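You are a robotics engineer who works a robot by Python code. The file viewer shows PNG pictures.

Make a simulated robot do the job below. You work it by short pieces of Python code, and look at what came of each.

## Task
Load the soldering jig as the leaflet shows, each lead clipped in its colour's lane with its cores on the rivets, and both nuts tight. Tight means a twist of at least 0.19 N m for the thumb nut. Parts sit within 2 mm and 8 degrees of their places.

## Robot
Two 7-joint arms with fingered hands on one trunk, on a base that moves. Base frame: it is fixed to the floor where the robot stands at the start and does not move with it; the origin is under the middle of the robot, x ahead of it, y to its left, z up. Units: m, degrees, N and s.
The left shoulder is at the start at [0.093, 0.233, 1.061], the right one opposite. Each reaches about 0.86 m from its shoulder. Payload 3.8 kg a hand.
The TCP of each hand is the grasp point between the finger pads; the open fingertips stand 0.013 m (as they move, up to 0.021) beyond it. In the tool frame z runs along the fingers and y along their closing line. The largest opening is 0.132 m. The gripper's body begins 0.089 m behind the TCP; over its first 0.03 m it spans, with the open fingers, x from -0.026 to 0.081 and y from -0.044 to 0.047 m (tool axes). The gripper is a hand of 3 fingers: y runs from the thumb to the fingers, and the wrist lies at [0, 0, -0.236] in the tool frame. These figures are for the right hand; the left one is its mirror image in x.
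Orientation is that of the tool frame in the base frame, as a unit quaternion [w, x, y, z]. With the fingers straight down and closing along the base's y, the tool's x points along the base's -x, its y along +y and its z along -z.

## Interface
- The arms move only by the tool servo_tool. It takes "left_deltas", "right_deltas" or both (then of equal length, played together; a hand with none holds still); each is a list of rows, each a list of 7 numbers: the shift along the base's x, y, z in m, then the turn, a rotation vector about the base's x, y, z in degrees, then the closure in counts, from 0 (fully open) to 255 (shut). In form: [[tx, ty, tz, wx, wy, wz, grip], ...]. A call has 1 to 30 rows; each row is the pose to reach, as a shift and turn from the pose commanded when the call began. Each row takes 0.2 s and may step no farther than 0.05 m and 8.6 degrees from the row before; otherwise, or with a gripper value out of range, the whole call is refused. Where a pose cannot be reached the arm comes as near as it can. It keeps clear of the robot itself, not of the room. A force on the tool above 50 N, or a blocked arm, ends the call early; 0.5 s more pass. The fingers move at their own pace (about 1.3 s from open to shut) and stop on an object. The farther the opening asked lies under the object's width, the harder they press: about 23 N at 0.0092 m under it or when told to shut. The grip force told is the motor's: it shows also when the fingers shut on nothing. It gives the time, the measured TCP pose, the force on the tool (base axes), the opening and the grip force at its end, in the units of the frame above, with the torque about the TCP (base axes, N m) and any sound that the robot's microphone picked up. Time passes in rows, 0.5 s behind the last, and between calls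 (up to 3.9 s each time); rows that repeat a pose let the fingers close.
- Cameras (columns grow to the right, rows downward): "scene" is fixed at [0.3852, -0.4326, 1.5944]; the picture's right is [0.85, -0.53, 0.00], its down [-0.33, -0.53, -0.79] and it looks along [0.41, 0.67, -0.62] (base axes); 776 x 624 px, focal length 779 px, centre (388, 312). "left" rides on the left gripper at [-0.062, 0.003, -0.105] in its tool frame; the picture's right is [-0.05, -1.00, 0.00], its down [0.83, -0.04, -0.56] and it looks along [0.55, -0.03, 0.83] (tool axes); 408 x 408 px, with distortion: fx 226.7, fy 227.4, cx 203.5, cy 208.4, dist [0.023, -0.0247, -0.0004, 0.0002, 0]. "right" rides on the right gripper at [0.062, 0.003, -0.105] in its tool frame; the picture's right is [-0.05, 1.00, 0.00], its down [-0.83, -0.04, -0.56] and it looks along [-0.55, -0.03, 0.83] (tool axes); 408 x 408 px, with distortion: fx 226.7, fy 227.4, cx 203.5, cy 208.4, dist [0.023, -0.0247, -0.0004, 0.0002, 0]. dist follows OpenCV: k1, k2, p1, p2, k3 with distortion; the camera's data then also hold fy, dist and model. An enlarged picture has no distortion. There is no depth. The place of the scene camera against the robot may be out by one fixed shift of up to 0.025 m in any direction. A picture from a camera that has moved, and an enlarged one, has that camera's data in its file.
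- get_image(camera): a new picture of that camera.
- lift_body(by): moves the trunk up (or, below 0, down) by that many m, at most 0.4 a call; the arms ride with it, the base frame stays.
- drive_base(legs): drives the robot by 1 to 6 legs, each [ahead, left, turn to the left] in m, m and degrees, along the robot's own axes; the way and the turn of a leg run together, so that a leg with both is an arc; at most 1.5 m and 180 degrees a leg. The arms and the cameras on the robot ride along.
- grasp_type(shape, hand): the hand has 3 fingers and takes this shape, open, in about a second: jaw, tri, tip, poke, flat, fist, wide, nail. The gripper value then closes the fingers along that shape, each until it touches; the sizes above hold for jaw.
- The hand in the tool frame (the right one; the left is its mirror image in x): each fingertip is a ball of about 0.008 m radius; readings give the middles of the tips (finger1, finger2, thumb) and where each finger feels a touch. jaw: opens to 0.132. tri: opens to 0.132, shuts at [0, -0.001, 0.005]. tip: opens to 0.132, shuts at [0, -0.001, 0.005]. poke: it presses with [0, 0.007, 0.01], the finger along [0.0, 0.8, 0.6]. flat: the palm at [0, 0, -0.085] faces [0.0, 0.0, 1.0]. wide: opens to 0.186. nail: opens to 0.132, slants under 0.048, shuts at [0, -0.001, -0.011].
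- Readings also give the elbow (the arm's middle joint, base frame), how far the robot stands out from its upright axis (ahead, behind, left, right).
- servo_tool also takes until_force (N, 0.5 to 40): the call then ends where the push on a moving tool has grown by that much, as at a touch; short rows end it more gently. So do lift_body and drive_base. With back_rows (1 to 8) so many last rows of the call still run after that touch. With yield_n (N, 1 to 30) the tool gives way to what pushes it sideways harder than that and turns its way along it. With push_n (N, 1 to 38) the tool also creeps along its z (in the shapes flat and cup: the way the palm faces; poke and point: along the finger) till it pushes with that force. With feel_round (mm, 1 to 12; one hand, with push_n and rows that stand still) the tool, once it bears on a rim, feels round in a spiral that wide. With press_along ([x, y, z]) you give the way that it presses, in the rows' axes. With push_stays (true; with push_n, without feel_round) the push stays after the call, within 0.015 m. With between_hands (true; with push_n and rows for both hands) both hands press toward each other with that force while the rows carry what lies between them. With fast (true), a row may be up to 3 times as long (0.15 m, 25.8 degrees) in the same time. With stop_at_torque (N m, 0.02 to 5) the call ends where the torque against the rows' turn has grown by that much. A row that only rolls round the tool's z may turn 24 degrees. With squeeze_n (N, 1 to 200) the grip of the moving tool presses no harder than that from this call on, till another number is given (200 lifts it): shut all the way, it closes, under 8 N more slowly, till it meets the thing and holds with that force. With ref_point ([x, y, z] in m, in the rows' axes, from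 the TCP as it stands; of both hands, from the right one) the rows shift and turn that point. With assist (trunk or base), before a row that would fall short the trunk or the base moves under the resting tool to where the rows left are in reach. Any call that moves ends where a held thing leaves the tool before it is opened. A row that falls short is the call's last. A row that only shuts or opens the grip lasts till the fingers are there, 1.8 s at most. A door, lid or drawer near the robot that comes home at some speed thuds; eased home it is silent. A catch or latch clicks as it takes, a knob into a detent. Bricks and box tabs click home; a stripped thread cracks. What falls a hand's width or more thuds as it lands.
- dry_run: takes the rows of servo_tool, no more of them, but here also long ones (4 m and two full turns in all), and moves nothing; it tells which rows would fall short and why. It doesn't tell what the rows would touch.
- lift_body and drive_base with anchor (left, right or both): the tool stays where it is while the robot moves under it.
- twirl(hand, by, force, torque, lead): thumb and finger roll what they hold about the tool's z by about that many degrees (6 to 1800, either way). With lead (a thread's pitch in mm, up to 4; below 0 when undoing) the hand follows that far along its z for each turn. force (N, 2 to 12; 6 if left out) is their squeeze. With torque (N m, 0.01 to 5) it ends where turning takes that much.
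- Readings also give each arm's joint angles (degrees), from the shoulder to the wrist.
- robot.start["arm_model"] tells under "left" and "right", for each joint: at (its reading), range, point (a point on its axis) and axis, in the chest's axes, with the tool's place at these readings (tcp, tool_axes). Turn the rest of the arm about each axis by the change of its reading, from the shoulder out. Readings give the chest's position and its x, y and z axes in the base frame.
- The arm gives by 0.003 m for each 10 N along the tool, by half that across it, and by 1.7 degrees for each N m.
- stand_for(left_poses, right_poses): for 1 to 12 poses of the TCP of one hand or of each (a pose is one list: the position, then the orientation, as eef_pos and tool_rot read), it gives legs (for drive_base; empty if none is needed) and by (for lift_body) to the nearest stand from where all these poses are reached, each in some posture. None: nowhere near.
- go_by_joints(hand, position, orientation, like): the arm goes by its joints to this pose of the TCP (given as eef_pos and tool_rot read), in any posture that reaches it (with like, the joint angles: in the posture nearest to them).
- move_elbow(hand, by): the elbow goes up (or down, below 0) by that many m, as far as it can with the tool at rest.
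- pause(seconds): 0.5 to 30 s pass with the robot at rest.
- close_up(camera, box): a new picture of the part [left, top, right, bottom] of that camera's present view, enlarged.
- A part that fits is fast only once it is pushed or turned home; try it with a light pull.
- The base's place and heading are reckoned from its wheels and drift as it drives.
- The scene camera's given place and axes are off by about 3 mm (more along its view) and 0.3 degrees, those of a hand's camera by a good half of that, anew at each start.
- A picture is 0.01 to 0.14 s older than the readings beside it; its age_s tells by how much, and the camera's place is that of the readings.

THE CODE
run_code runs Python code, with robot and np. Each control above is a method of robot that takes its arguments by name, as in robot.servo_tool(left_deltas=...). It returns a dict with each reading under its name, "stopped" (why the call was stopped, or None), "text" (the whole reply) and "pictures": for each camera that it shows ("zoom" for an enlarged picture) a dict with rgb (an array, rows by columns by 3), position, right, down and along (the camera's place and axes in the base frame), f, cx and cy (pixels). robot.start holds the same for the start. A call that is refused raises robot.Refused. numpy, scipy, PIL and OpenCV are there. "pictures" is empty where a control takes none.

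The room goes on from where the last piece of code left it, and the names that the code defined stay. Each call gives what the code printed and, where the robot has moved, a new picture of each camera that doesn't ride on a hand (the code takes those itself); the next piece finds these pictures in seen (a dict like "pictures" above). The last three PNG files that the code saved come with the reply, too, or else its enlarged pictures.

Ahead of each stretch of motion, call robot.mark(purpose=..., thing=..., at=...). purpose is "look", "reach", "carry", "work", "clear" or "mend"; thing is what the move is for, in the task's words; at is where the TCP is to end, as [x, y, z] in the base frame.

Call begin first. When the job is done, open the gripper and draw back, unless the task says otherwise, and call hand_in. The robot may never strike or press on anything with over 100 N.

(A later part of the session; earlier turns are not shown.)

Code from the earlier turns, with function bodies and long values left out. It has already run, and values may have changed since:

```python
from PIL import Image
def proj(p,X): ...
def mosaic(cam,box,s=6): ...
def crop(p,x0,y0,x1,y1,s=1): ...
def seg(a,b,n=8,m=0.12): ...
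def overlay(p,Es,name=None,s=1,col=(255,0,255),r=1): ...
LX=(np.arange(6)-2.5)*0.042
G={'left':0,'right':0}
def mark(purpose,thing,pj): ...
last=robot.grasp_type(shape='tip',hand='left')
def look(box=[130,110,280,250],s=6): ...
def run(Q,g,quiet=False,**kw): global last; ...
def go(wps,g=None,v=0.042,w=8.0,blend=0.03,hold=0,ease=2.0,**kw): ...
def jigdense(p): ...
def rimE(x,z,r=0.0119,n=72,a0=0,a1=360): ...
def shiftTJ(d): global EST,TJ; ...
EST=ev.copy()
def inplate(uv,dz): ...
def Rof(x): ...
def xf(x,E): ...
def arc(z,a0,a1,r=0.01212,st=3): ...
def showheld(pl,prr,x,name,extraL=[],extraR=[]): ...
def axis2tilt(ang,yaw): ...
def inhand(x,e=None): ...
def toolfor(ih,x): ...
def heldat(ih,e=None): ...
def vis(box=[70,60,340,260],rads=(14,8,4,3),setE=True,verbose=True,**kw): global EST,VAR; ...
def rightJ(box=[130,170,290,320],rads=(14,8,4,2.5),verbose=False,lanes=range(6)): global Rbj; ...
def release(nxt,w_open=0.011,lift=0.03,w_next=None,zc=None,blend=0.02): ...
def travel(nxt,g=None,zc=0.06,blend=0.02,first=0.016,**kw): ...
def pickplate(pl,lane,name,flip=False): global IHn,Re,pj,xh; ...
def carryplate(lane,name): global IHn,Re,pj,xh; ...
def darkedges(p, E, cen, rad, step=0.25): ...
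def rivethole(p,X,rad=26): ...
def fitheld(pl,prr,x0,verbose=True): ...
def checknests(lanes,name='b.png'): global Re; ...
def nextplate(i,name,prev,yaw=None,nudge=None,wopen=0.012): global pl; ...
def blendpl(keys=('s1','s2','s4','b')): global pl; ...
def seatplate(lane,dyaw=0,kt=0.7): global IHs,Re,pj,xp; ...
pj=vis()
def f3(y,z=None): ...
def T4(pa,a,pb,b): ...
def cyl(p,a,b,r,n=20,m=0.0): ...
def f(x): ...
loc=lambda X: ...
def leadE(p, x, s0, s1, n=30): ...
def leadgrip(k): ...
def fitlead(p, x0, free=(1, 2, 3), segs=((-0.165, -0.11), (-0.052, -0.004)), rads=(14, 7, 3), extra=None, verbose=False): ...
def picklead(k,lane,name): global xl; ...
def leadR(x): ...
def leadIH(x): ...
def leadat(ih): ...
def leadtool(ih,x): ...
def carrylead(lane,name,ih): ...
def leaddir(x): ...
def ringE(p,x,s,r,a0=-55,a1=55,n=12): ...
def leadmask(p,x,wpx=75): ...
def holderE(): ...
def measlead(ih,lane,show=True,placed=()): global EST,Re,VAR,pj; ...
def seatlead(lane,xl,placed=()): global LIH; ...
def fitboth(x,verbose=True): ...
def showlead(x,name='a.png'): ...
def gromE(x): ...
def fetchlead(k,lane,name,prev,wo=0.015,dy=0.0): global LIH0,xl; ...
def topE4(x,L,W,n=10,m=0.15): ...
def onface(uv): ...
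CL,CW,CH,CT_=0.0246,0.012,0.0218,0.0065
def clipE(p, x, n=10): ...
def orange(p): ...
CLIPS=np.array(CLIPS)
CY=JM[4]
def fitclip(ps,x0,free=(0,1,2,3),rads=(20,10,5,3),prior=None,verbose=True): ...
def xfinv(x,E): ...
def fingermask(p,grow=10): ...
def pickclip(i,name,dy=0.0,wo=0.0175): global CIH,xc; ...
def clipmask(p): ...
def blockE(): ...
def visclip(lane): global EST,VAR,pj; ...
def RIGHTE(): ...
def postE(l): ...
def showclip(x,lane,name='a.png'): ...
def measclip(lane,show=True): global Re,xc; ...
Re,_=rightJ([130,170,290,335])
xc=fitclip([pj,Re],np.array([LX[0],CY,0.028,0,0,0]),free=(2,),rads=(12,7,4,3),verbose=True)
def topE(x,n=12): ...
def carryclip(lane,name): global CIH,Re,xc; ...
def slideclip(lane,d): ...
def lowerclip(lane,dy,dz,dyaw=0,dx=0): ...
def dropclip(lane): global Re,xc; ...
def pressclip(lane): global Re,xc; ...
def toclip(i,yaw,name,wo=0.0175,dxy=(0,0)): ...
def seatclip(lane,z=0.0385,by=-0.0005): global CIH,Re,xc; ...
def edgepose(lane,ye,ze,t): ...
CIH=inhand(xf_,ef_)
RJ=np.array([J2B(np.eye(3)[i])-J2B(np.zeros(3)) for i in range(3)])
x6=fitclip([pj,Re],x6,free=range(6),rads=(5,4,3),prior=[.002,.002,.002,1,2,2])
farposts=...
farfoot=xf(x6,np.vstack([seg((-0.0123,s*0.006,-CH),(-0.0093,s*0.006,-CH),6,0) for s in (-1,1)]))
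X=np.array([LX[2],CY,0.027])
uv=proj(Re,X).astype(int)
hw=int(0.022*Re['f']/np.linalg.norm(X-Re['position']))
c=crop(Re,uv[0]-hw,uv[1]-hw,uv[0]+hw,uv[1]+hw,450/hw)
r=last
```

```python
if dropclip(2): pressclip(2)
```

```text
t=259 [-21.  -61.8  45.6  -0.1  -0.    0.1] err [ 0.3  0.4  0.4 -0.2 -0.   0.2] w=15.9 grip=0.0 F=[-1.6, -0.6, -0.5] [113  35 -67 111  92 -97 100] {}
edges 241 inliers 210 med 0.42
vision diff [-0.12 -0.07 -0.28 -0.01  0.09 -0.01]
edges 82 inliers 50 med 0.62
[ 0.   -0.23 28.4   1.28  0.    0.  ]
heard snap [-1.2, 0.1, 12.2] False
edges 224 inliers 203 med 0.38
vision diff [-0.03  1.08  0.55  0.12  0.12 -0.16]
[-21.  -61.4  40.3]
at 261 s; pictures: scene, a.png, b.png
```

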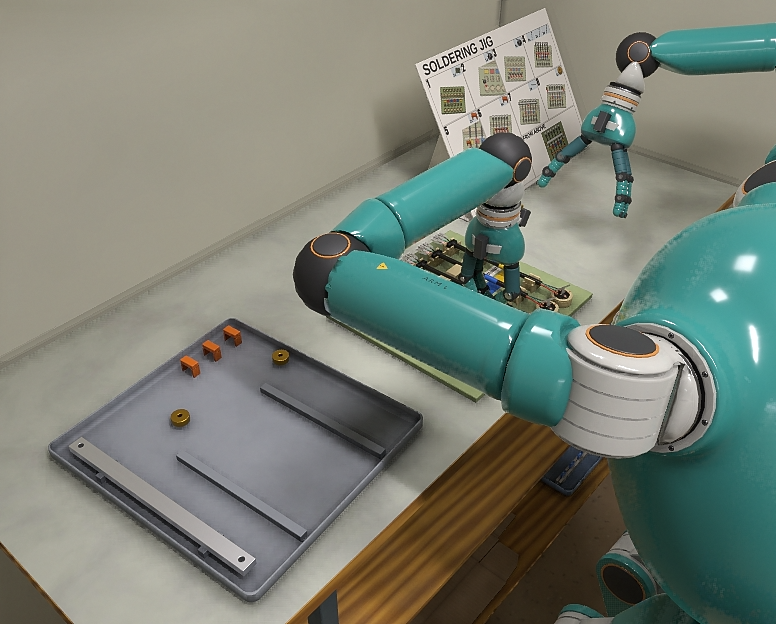

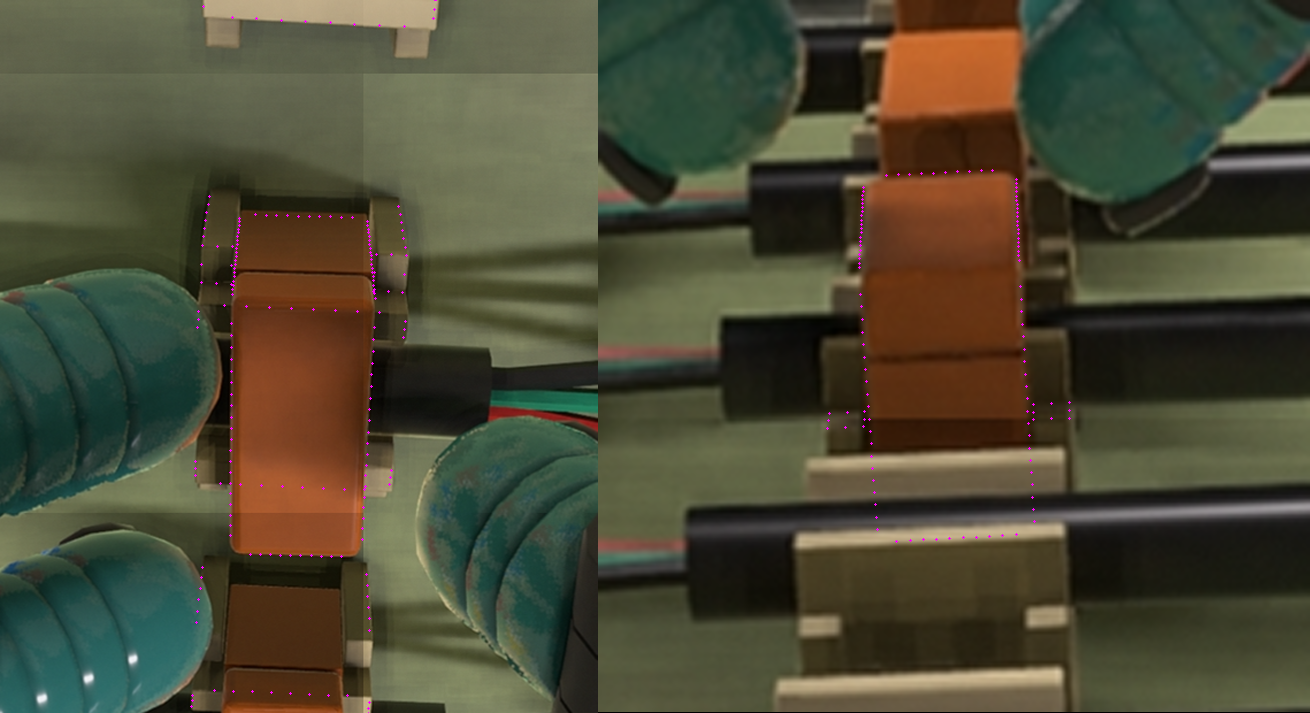

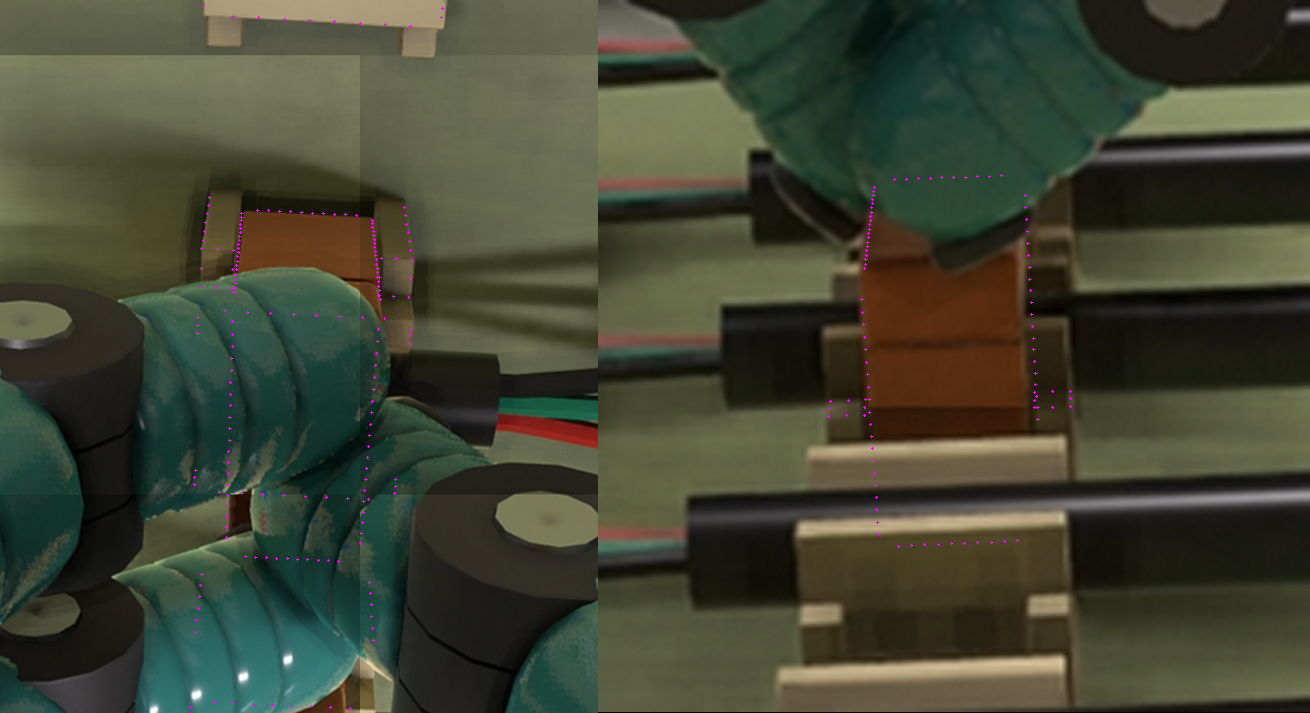

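```python
toclip(3,94.7,'clip 4')
p=look([100,60,320,280]); x=fitclip([p],CLIPS[3]); print('clip',np.round(x*[1000,1000,1000,1,1,1],1)); overlay(p,[clipE(p,x)],'a.png')
if np.linalg.norm(x[:2]-CLIPS[3][:2])<0.004 and abs(x[2]-0.014)<0.003: ok=pickclip(3,'clip 4')
```

```text
t=265 [-377.1  199.    41.6   94.5   -0.1   -0.5] err [ 0.5 -0.3 -0.5 -0.2 -0.2 -0.5] w=17.3 grip=0.0 F=[-0.7, 0.9, 0.0] [105  61 -64  58  89 -95 115] {}
edges 88 inliers 81 med 0.27
clip [-375.8  198.9   12.7   94.5    0.     0. ]
edges 89 inliers 80 med 0.22
clip [-375.9  198.8   12.6   94.6    0.     0. ]
t=266 [-375.8  198.7   14.6   94.6   -0.    -0. ] err [ 0.9 -0.5  0.1 -0.  -0.1 -0.1] w=17.3 grip=0.1 F=[0.0, 0.1, 0.5] [102  60 -65  58  88 -93 116] {}
t=267 [-375.7  198.6   14.7   94.6   -0.1   -0. ] err [ 0.2 -0.2  0.3  0.  -0.1  0. ] w=9.0 grip=11.8 F=[1.0, -1.0, 0.4] [102  60 -65  59  88 -93 116] {'left_mean force': [-0.26, 0.01, 0.05], 'left_touch': [[-0.011, 0.0065, 0.005], [0.0109, 0.0059, 0.0054], [0.0005, -0.0053, 0.004]]}
in hand [ 0.23 -0.59  1.97] -1.42
at 267 s; pictures: scene, a.png, b.png
```

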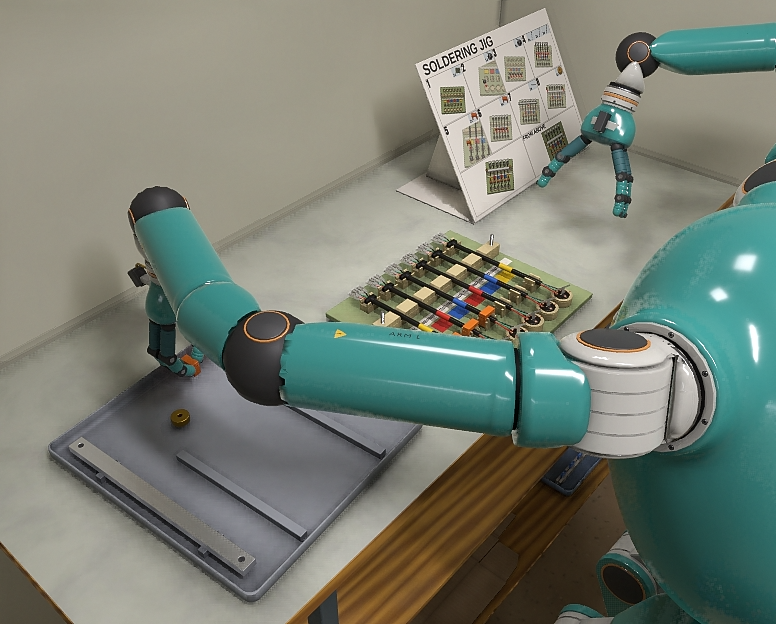

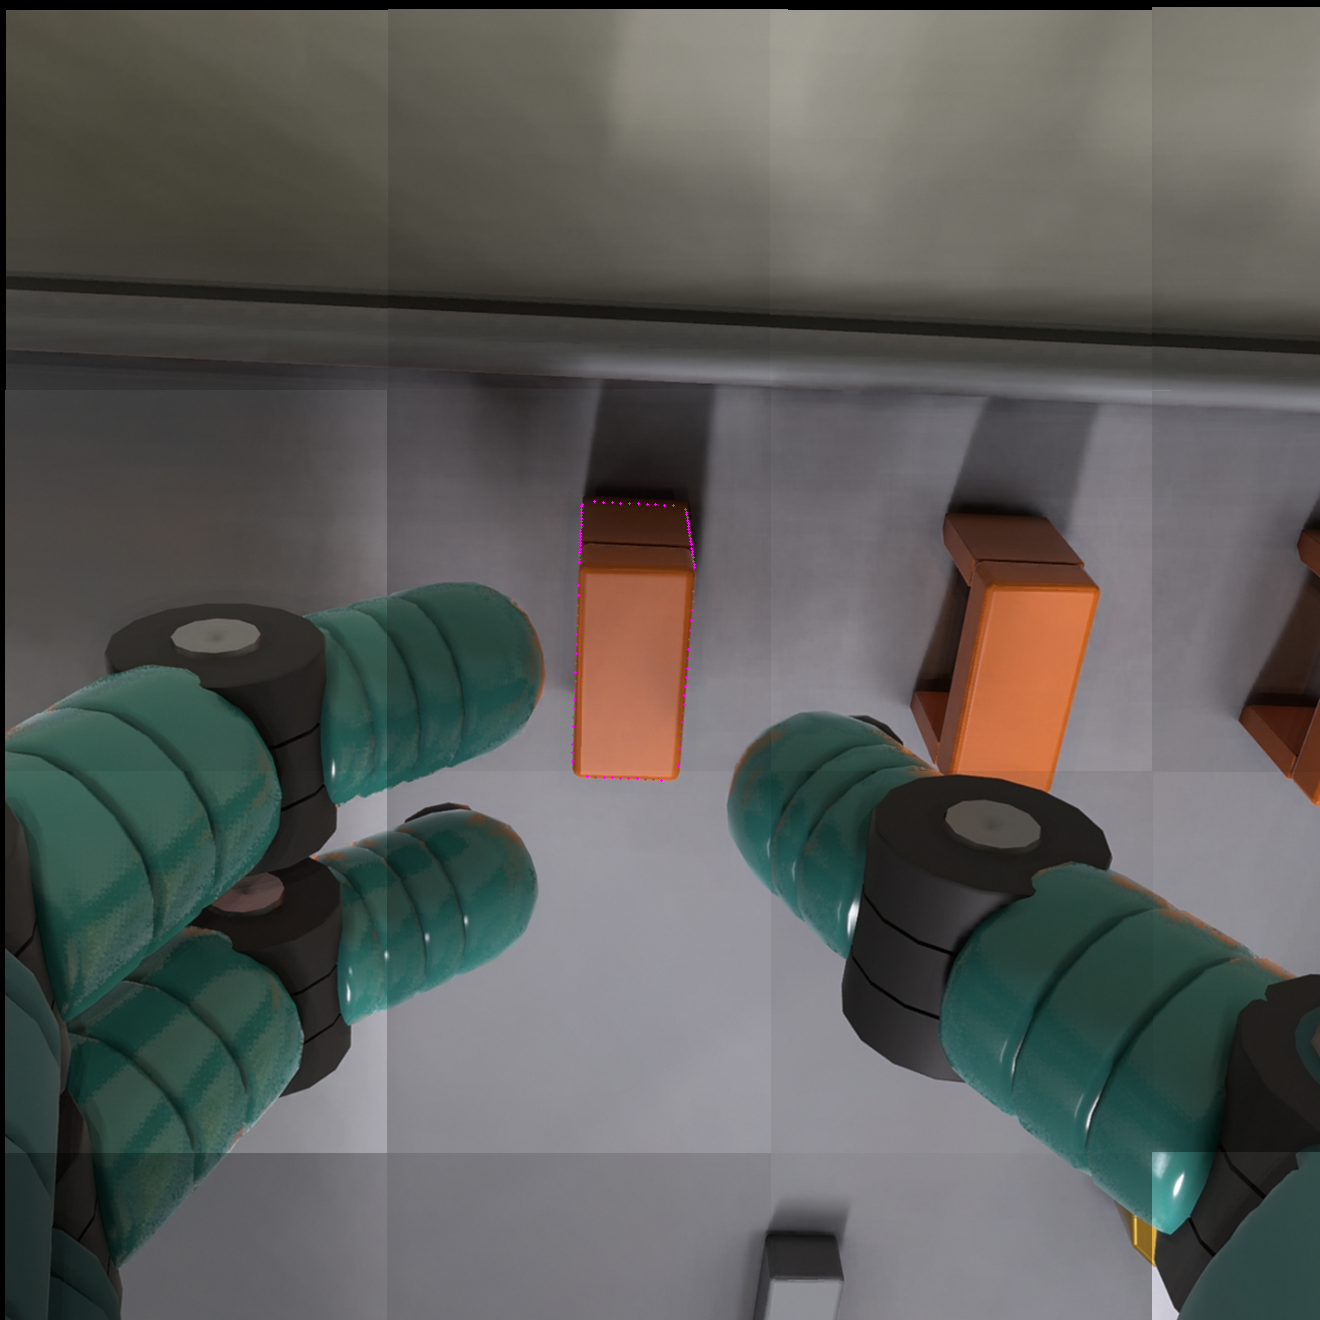

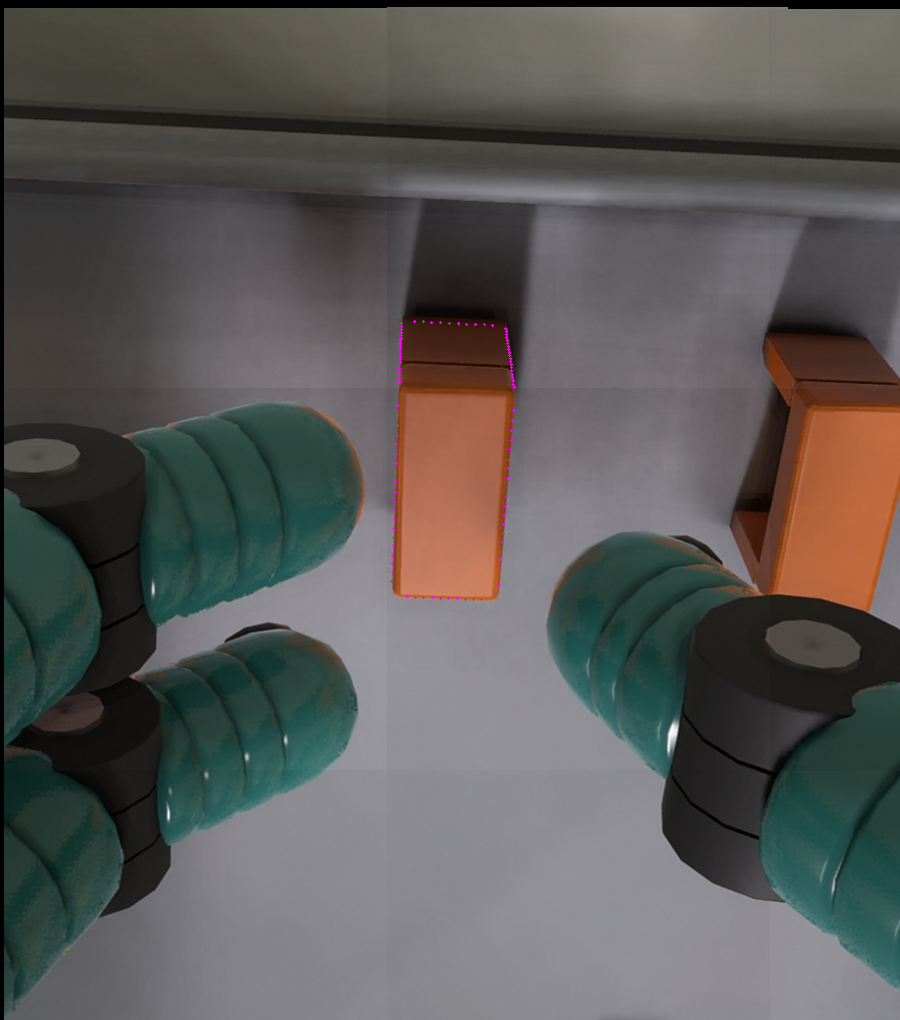

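```python
def inhandfit():
    global CIH
    p=look([150,120,260,260]); ih0=(np.array([-0.0005,-0.0008,0.0005]),CIH[1]); x0=heldat(ih0)
    x=fitclip([p],x0,free=(0,1,3,4,5),rads=(12,7,4,3),prior=[.002,.002,.001,0.5,3,3],verbose=False); ih=inhand(x)
    e0=np.array([0,0,0.05,0,0,0.]); print('in hand',np.round(ih[0]*1000,2),np.round(heldat(ih,e0)[3:],2))
    h=heldat(ih,e0); h[5]=0; h[3]*=0.5; CIH=inhand(h,e0)
inhandfit()
carryclip(3,'clip 4')
```

```text
in hand [ 0.29 -0.51  0.5 ] [-0.44 -3.43 -6.73]
t=271 [ 20.6 -60.7  49.1   0.5   3.5   0. ] err [-0.8  0.2  0.6  0.3  0.1  0. ] w=9.1 grip=11.5 F=[-0.1, -0.2, -0.5] [116  29 -69 106  89 -96 103] {'left_touch': [[-0.0106, 0.0062, 0.004], [0.0108, 0.0055, 0.005], [-0.0002, -0.0059, 0.0035]]}
edges 248 inliers 225 med 0.25
vision diff [ 0.26 -0.16  0.45  0.13  0.06 -0.23]
edges 107 inliers 92 med 0.32
clip [ 0.99 -0.18 49.03 -1.07  1.33 -0.22] in hand [-1.16 -0.72  0.43]
at 271 s; pictures: scene, a.png
```

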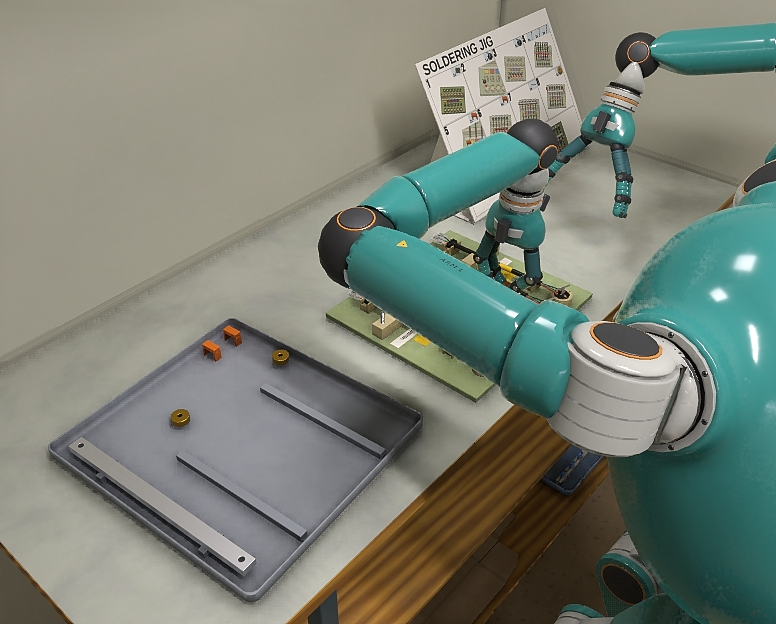

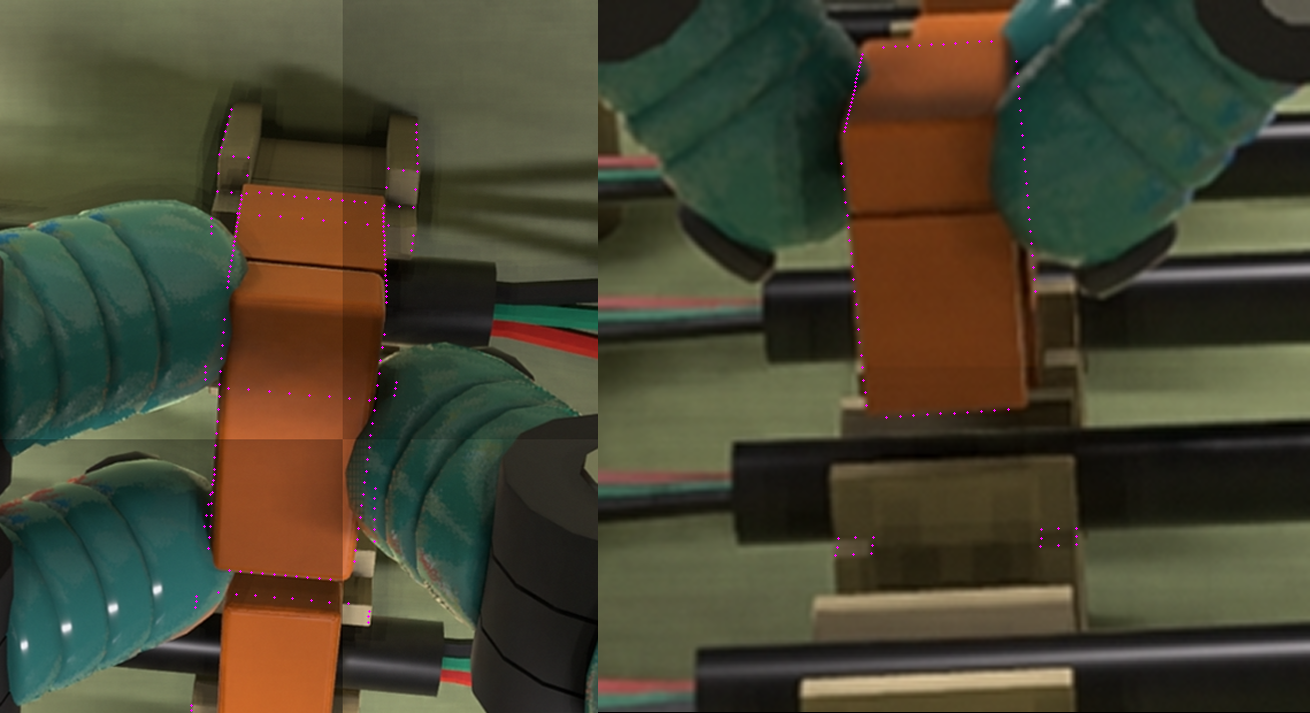

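```python
def seatclip(lane,z=0.039,by=-0.00015,yaw=0.5):
    global xc,Re,CIH
    x=xc.copy(); x[5]*=0.3; CIH=inhand(x)
    go([toolfor(CIH,(LX[lane],CY+by,0.0445,yaw)),toolfor(CIH,(LX[lane],CY+by,z,yaw))],v=0.003,w=1.5,blend=0.002)
    return measclip(lane)
xc[0]+=0.0003
foot=seatclip(3)
```

```text
t=272 [ 19.4 -60.8  39.3   2.1   2.2  -0. ] err [-0.5  0.6 -0.8 -0.1  0.   0.1] w=9.1 grip=11.8 F=[-0.7, 0.1, 0.0] [115  29 -69 106  89 -96 104] {'left_touch': [[-0.0104, 0.0056, 0.0039], [0.0098, 0.0062, 0.005], [0.0003, -0.0063, 0.0044]]}
edges 228 inliers 201 med 0.29
vision diff [-0.46  0.21 -0.21 -0.02  0.08 -0.07]
clip [-0.82  0.14 38.64  0.58 -0.03 -0.03] foot [-0.81  0.13 16.84]
at 272 s; pictures: scene, a.png
```

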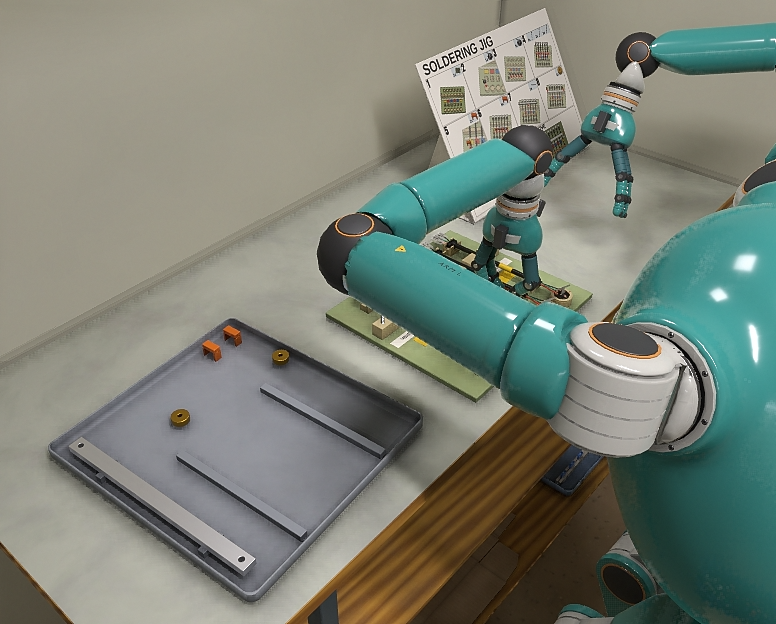

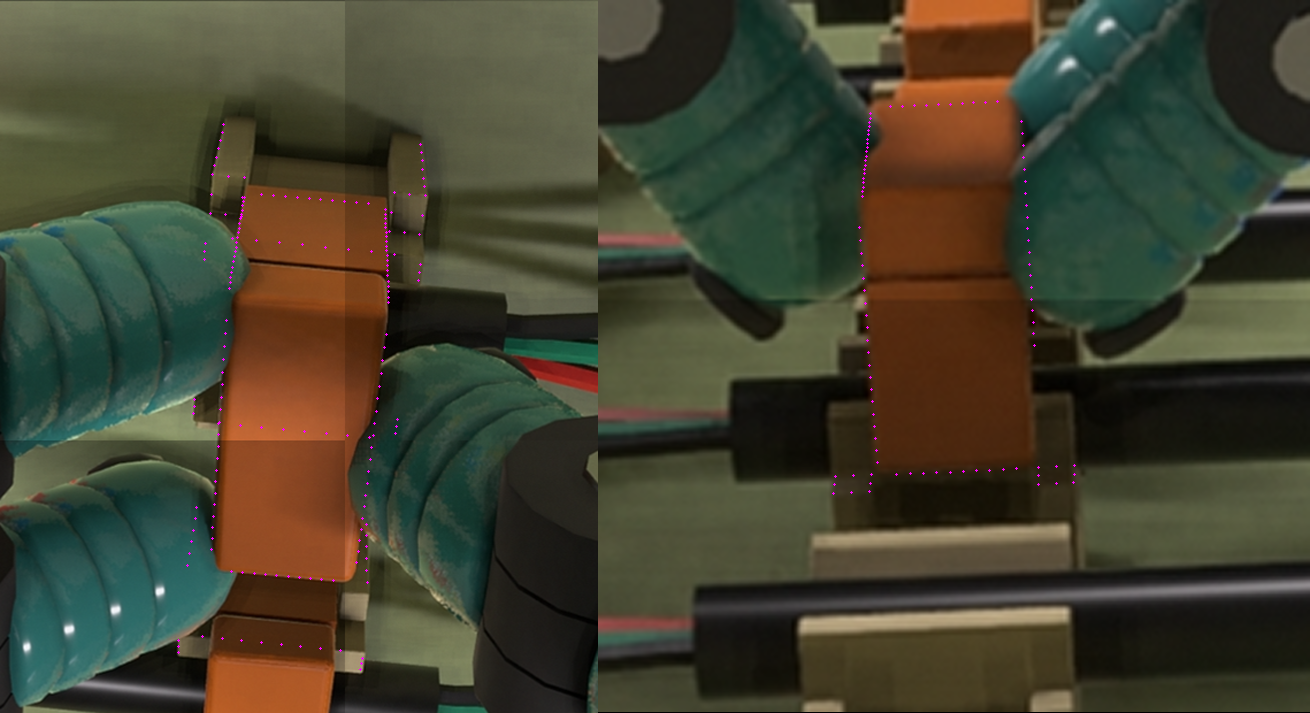

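```python
def inserted(z0,dz):
    ok=EST[2]<z0+dz+0.0008; print('inserted',ok,round((EST[2]-z0-dz)*1000,2),last['left_force']); return ok
z0=EST[2]; foot=lowerclip(3,-0.00015,-0.0033,0,0.0002)
if inserted(z0,-0.0033) and last['left_force'][2]<2:
    if dropclip(3): pressclip(3)
```

```text
t=274 [ 19.  -60.8  36.    2.1   2.3  -0.1] err [-1.3 -0.3  1.  -0.1 -0.   0.2] w=8.4 grip=12.6 F=[-0.5, -1.0, 1.0] [115  29 -69 106  89 -96 104] {'left_touch': [[-0.0111, 0.0052, 0.004], [0.011, 0.0066, 0.005], [-0.0002, -0.0061, 0.0043]]}
edges 225 inliers 200 med 0.28
vision diff [-0.32  0.07  1.05  0.01  0.07 -0.08]
clip [-0.8  -0.66 36.79  1.66  2.22 -0.07] foot [-0.78  0.18 15.01]
inserted False 1.17 [-0.5, -1.0, 1.0]
at 274 s; pictures: scene, a.png
```

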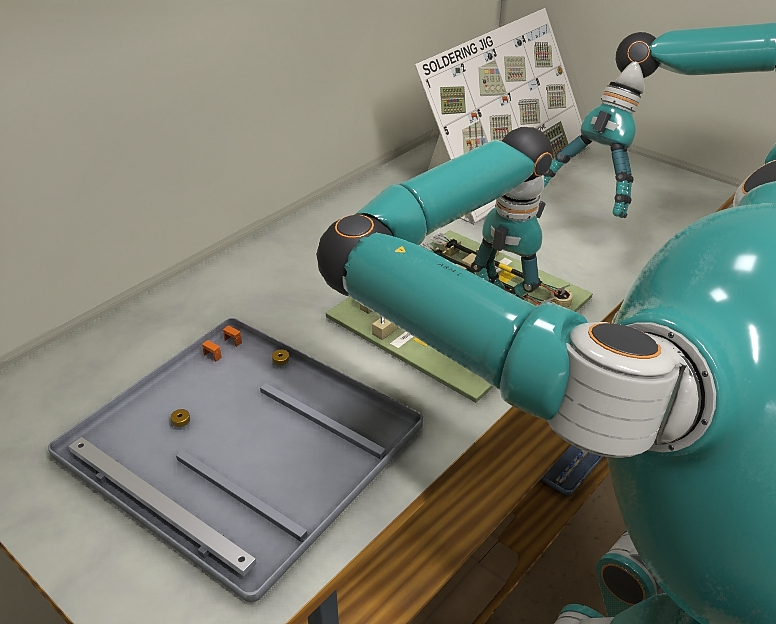

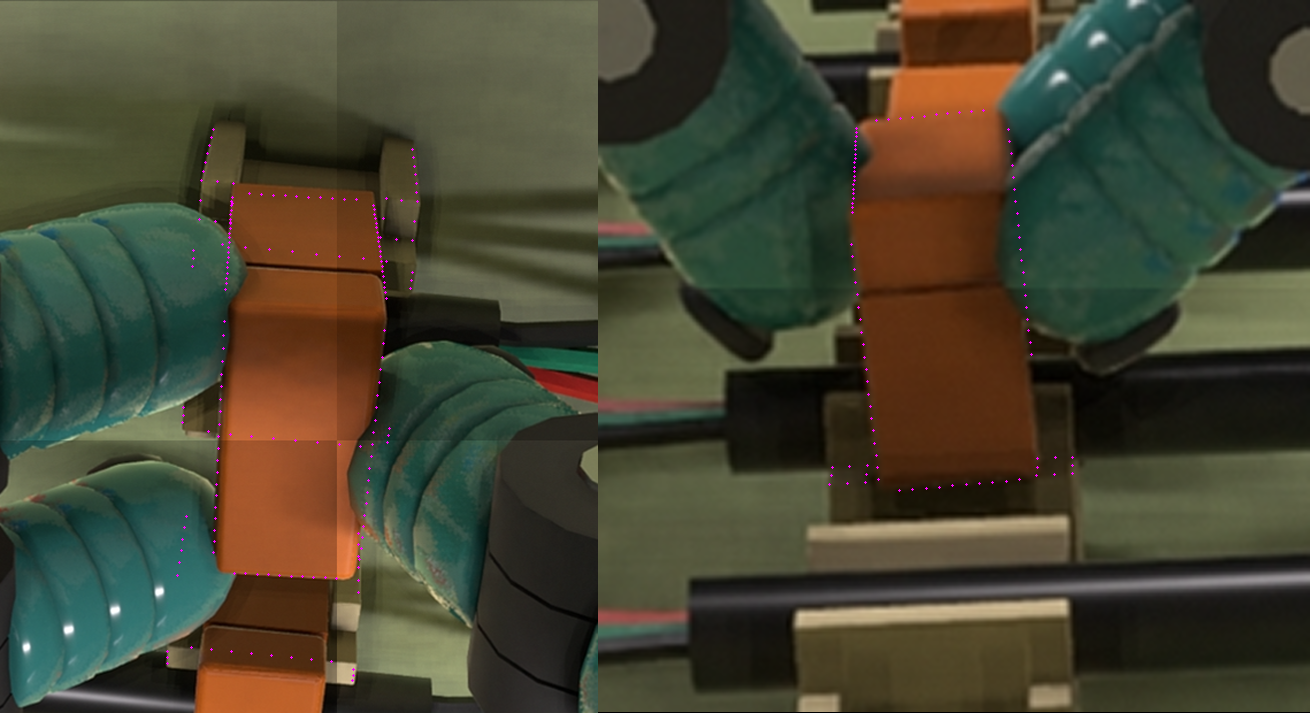

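```python
mark('mend','clip 4',EST+[0,-0.0004,-0.0014,-1,0,0]); z0=EST[2]
run([EST+[0.0001,dy,dz,dw,0,0] for dy,dz,dw in [(-0.0001,0.0009,-0.4),(-0.0004,0.0013,-1.1),(-0.0005,0.001,-1.6),(-0.0005,0.0004,-1.4),(-0.0004,-0.0003,-1.0)]],G['left']); foot=measclip(3)
print(inserted(z0-0.00117,-0.0003))
```

```text
t=275 [ 18.8 -61.1  36.6   1.    2.3  -0. ] err [-0.3 -0.1 -1.1 -0.2 -0.4  0.5] w=8.4 grip=12.3 F=[-0.2, -0.5, 1.7] [115  29 -69 106  89 -96 102] {'left_touch': [[-0.0104, 0.0067, 0.0049], [0.0108, 0.0055, 0.0058], [0.0001, -0.0071, 0.0054]]}
edges 222 inliers 202 med 0.3
vision diff [ 0.13 -0.25 -0.95  0.01 -0.18  0.18]
clip [-0.95 -1.3  35.09  1.14  1.31  0.28] foot [-1.05 -0.8  13.3 ]
inserted True 0.1 [-0.2, -0.5, 1.7]
True
at 275 s; pictures: scene, a.png
```

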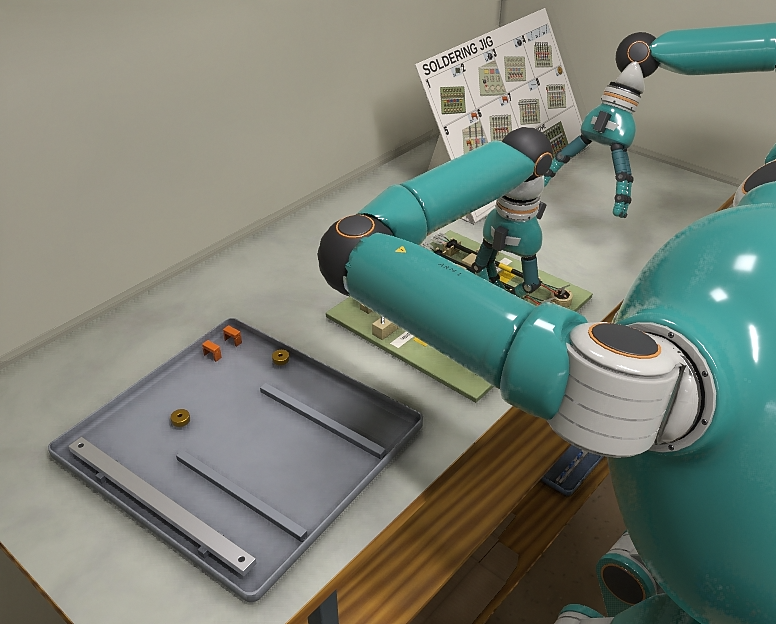

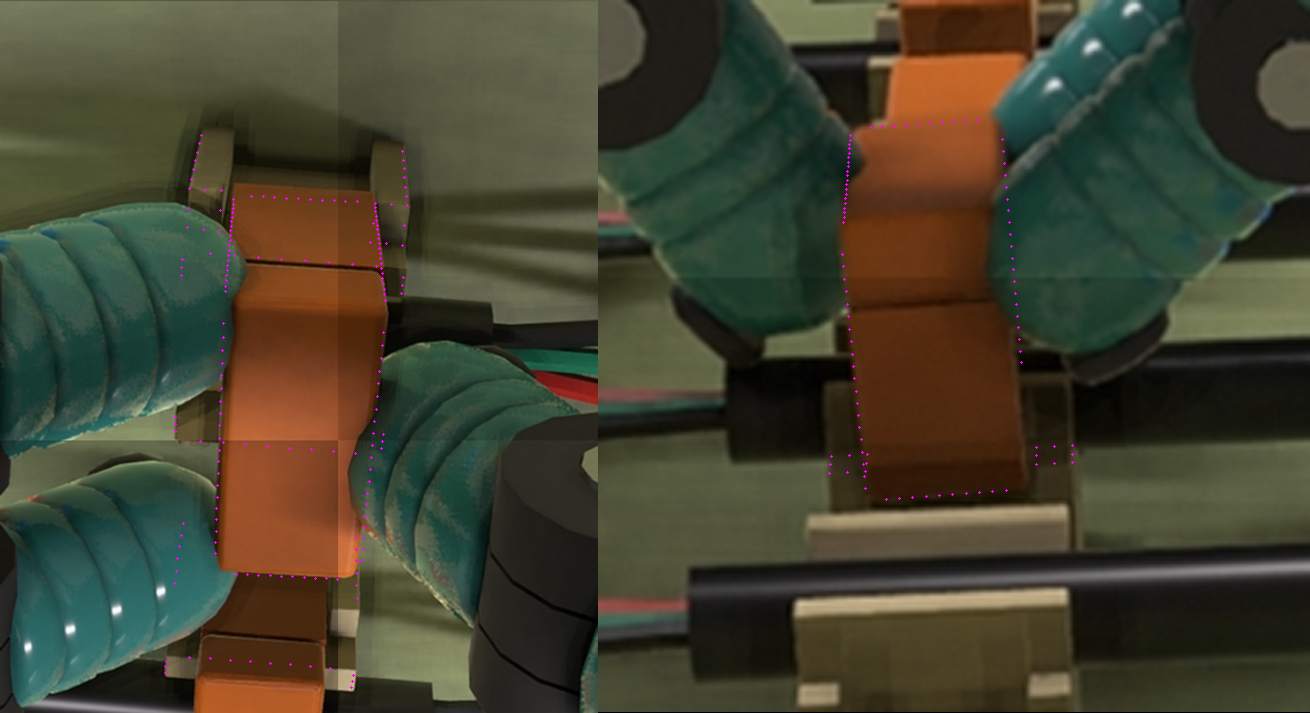

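```python
if dropclip(3): pressclip(3)
```

```text
t=277 [ 21.  -61.7  45.5  -0.1   0.1  -0.1] err [-0.3  0.9 -0.3 -0.2  0.3 -0.2] w=15.4 grip=0.1 F=[0.1, 0.5, -0.3] [115  29 -68 104  91 -96 100] {}
edges 241 inliers 211 med 0.3
vision diff [ 0.2   0.41 -0.46 -0.06  0.28 -0.26]
edges 73 inliers 43 med 0.57
[ 0.   -0.25 28.22  0.03  0.    0.  ]
heard snap [-2.8, 0.0, 11.3] False
edges 233 inliers 212 med 0.28
vision diff [ 0.29  0.56  0.05  0.13  0.09 -0.19]
[ 21.  -61.7  40.6]
at 279 s; pictures: scene, a.png, b.png
```

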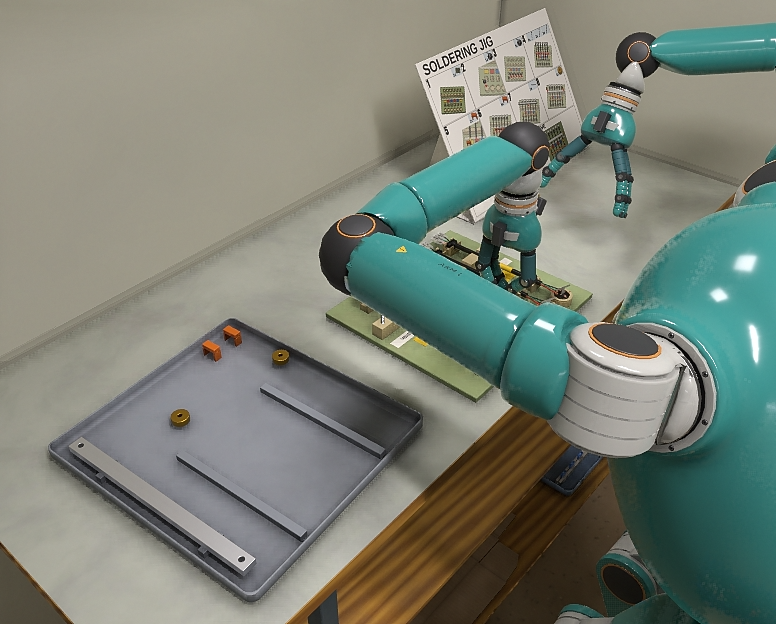

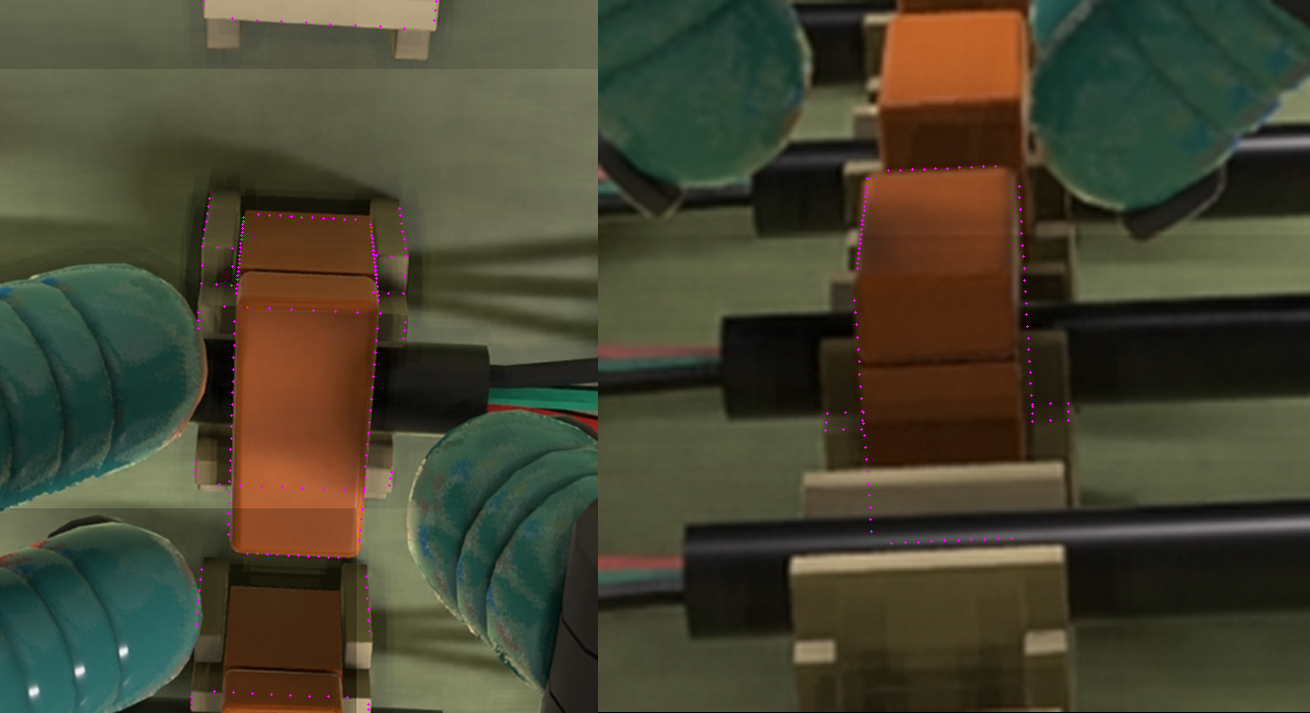

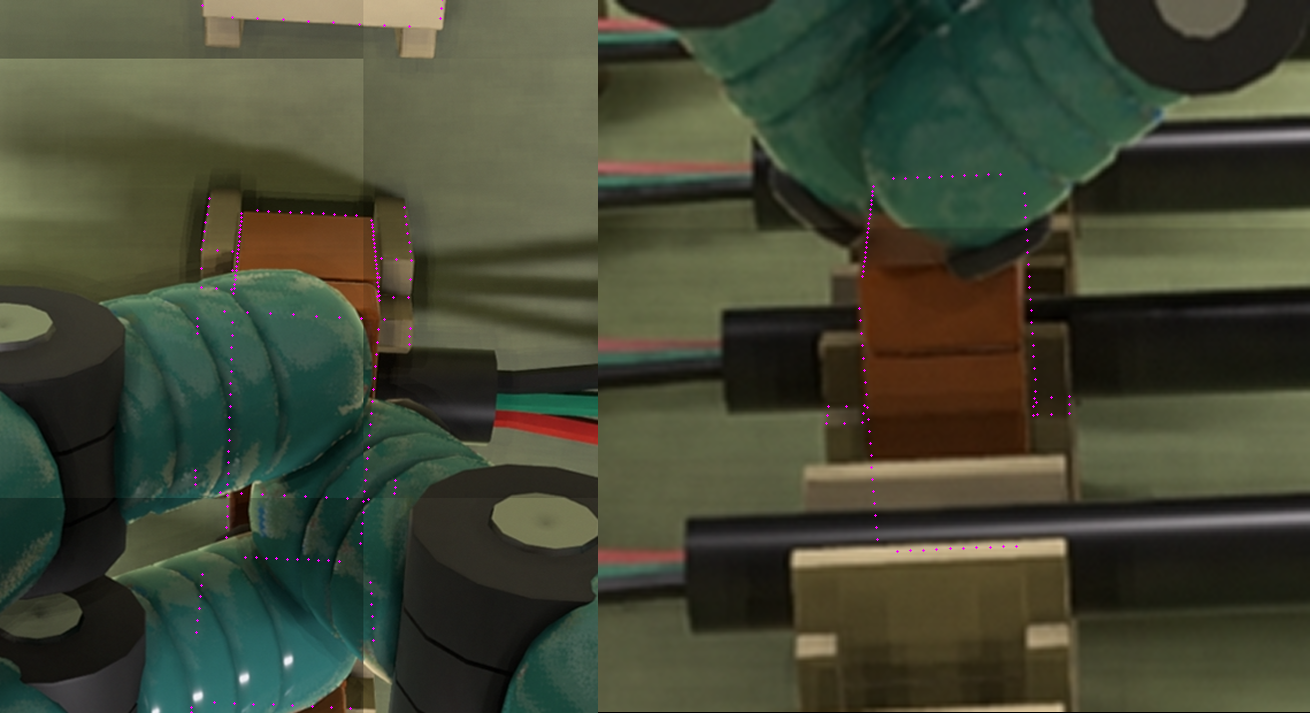

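```python
toclip(4,94.6,'clip 5',dxy=(0.001,0))
p=look([100,60,320,280]); x=fitclip([p],CLIPS[4]); print('clip',np.round(x*[1000,1000,1000,1,1,1],1)); overlay(p,[clipE(p,x)],'c.png')
PW=mosaic('left',[200,60,408,300],4); PWj=look([200,60,408,300])
ok=False
if np.linalg.norm(x[:2]-CLIPS[4][:2])<0.004 and abs(x[2]-0.014)<0.003: ok=pickclip(4,'clip 5')
if ok:
    e0=np.array([0,0,0.05,0,0,0.]); CIH=(np.array([-0.0009,-0.0007,0.0005]),inhand(np.array([0,0,0.05,-0.8,-2.5,0]),e0)[1])
    carryclip(4,'clip 5')
```

```text
t=283 [-334.6  202.6   41.7   94.5   -0.2   -0.7] err [ 0.1 -0.3 -0.4 -0.1 -0.2 -0.7] w=17.3 grip=0.1 F=[-0.7, 0.2, 0.4] [106  57 -65  58  88 -95 120] {}
edges 88 inliers 80 med 0.18
clip [-335.1  201.9   12.    94.6    0.     0. ]
edges 86 inliers 83 med 0.23
clip [-335.2  202.    12.2   94.4    0.     0. ]
t=284 [-335.3  202.6   14.5   94.5    0.1    0.1] err [0.6 0.7 0.1 0.2 0.2 0.2] w=17.3 grip=0.2 F=[-0.4, -0.3, 1.2] [103  57 -65  60  87 -93 120] {}
t=285 [-335.1  202.7   14.5   94.5    0.1    0.1] err [0.3 0.2 0.2 0.1 0.  0. ] w=9.7 grip=12.1 F=[0.4, 0.3, -0.4] [103  57 -65  60  87 -93 120] {'left_mean force': [0.02, 0.0, 0.21], 'left_touch': [[-0.0112, 0.0057, 0.0052], [0.0109, 0.0067, 0.0039], [-0.0003, -0.0047, 0.0041]]}
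in hand [-0.69 -0.28  1.93] -3.65
t=289 [ 62.7 -61.5  48.1   1.    2.4   0.1] err [ 0.7 -0.9 -0.5  0.2 -0.1  0.1] w=9.4 grip=11.7 F=[0.3, -0.4, 0.7] [118  22 -69  98  89 -96 102] {'left_touch': [[-0.0114, 0.0059, 0.005], [0.0118, 0.007, 0.0051], [-0.0006, -0.005, 0.0045]]}
edges 211 inliers 198 med 0.25
vision diff [-0.07 -0.4   0.44  0.11  0.04 -0.05]
edges 117 inliers 83 med 0.52
clip [ 0.99 -0.8  48.04 -2.09 -0.36 -0.02] in hand [-1.36 -0.31  0.5 ]
at 289 s; pictures: scene, c.png, b.png, a.png
```

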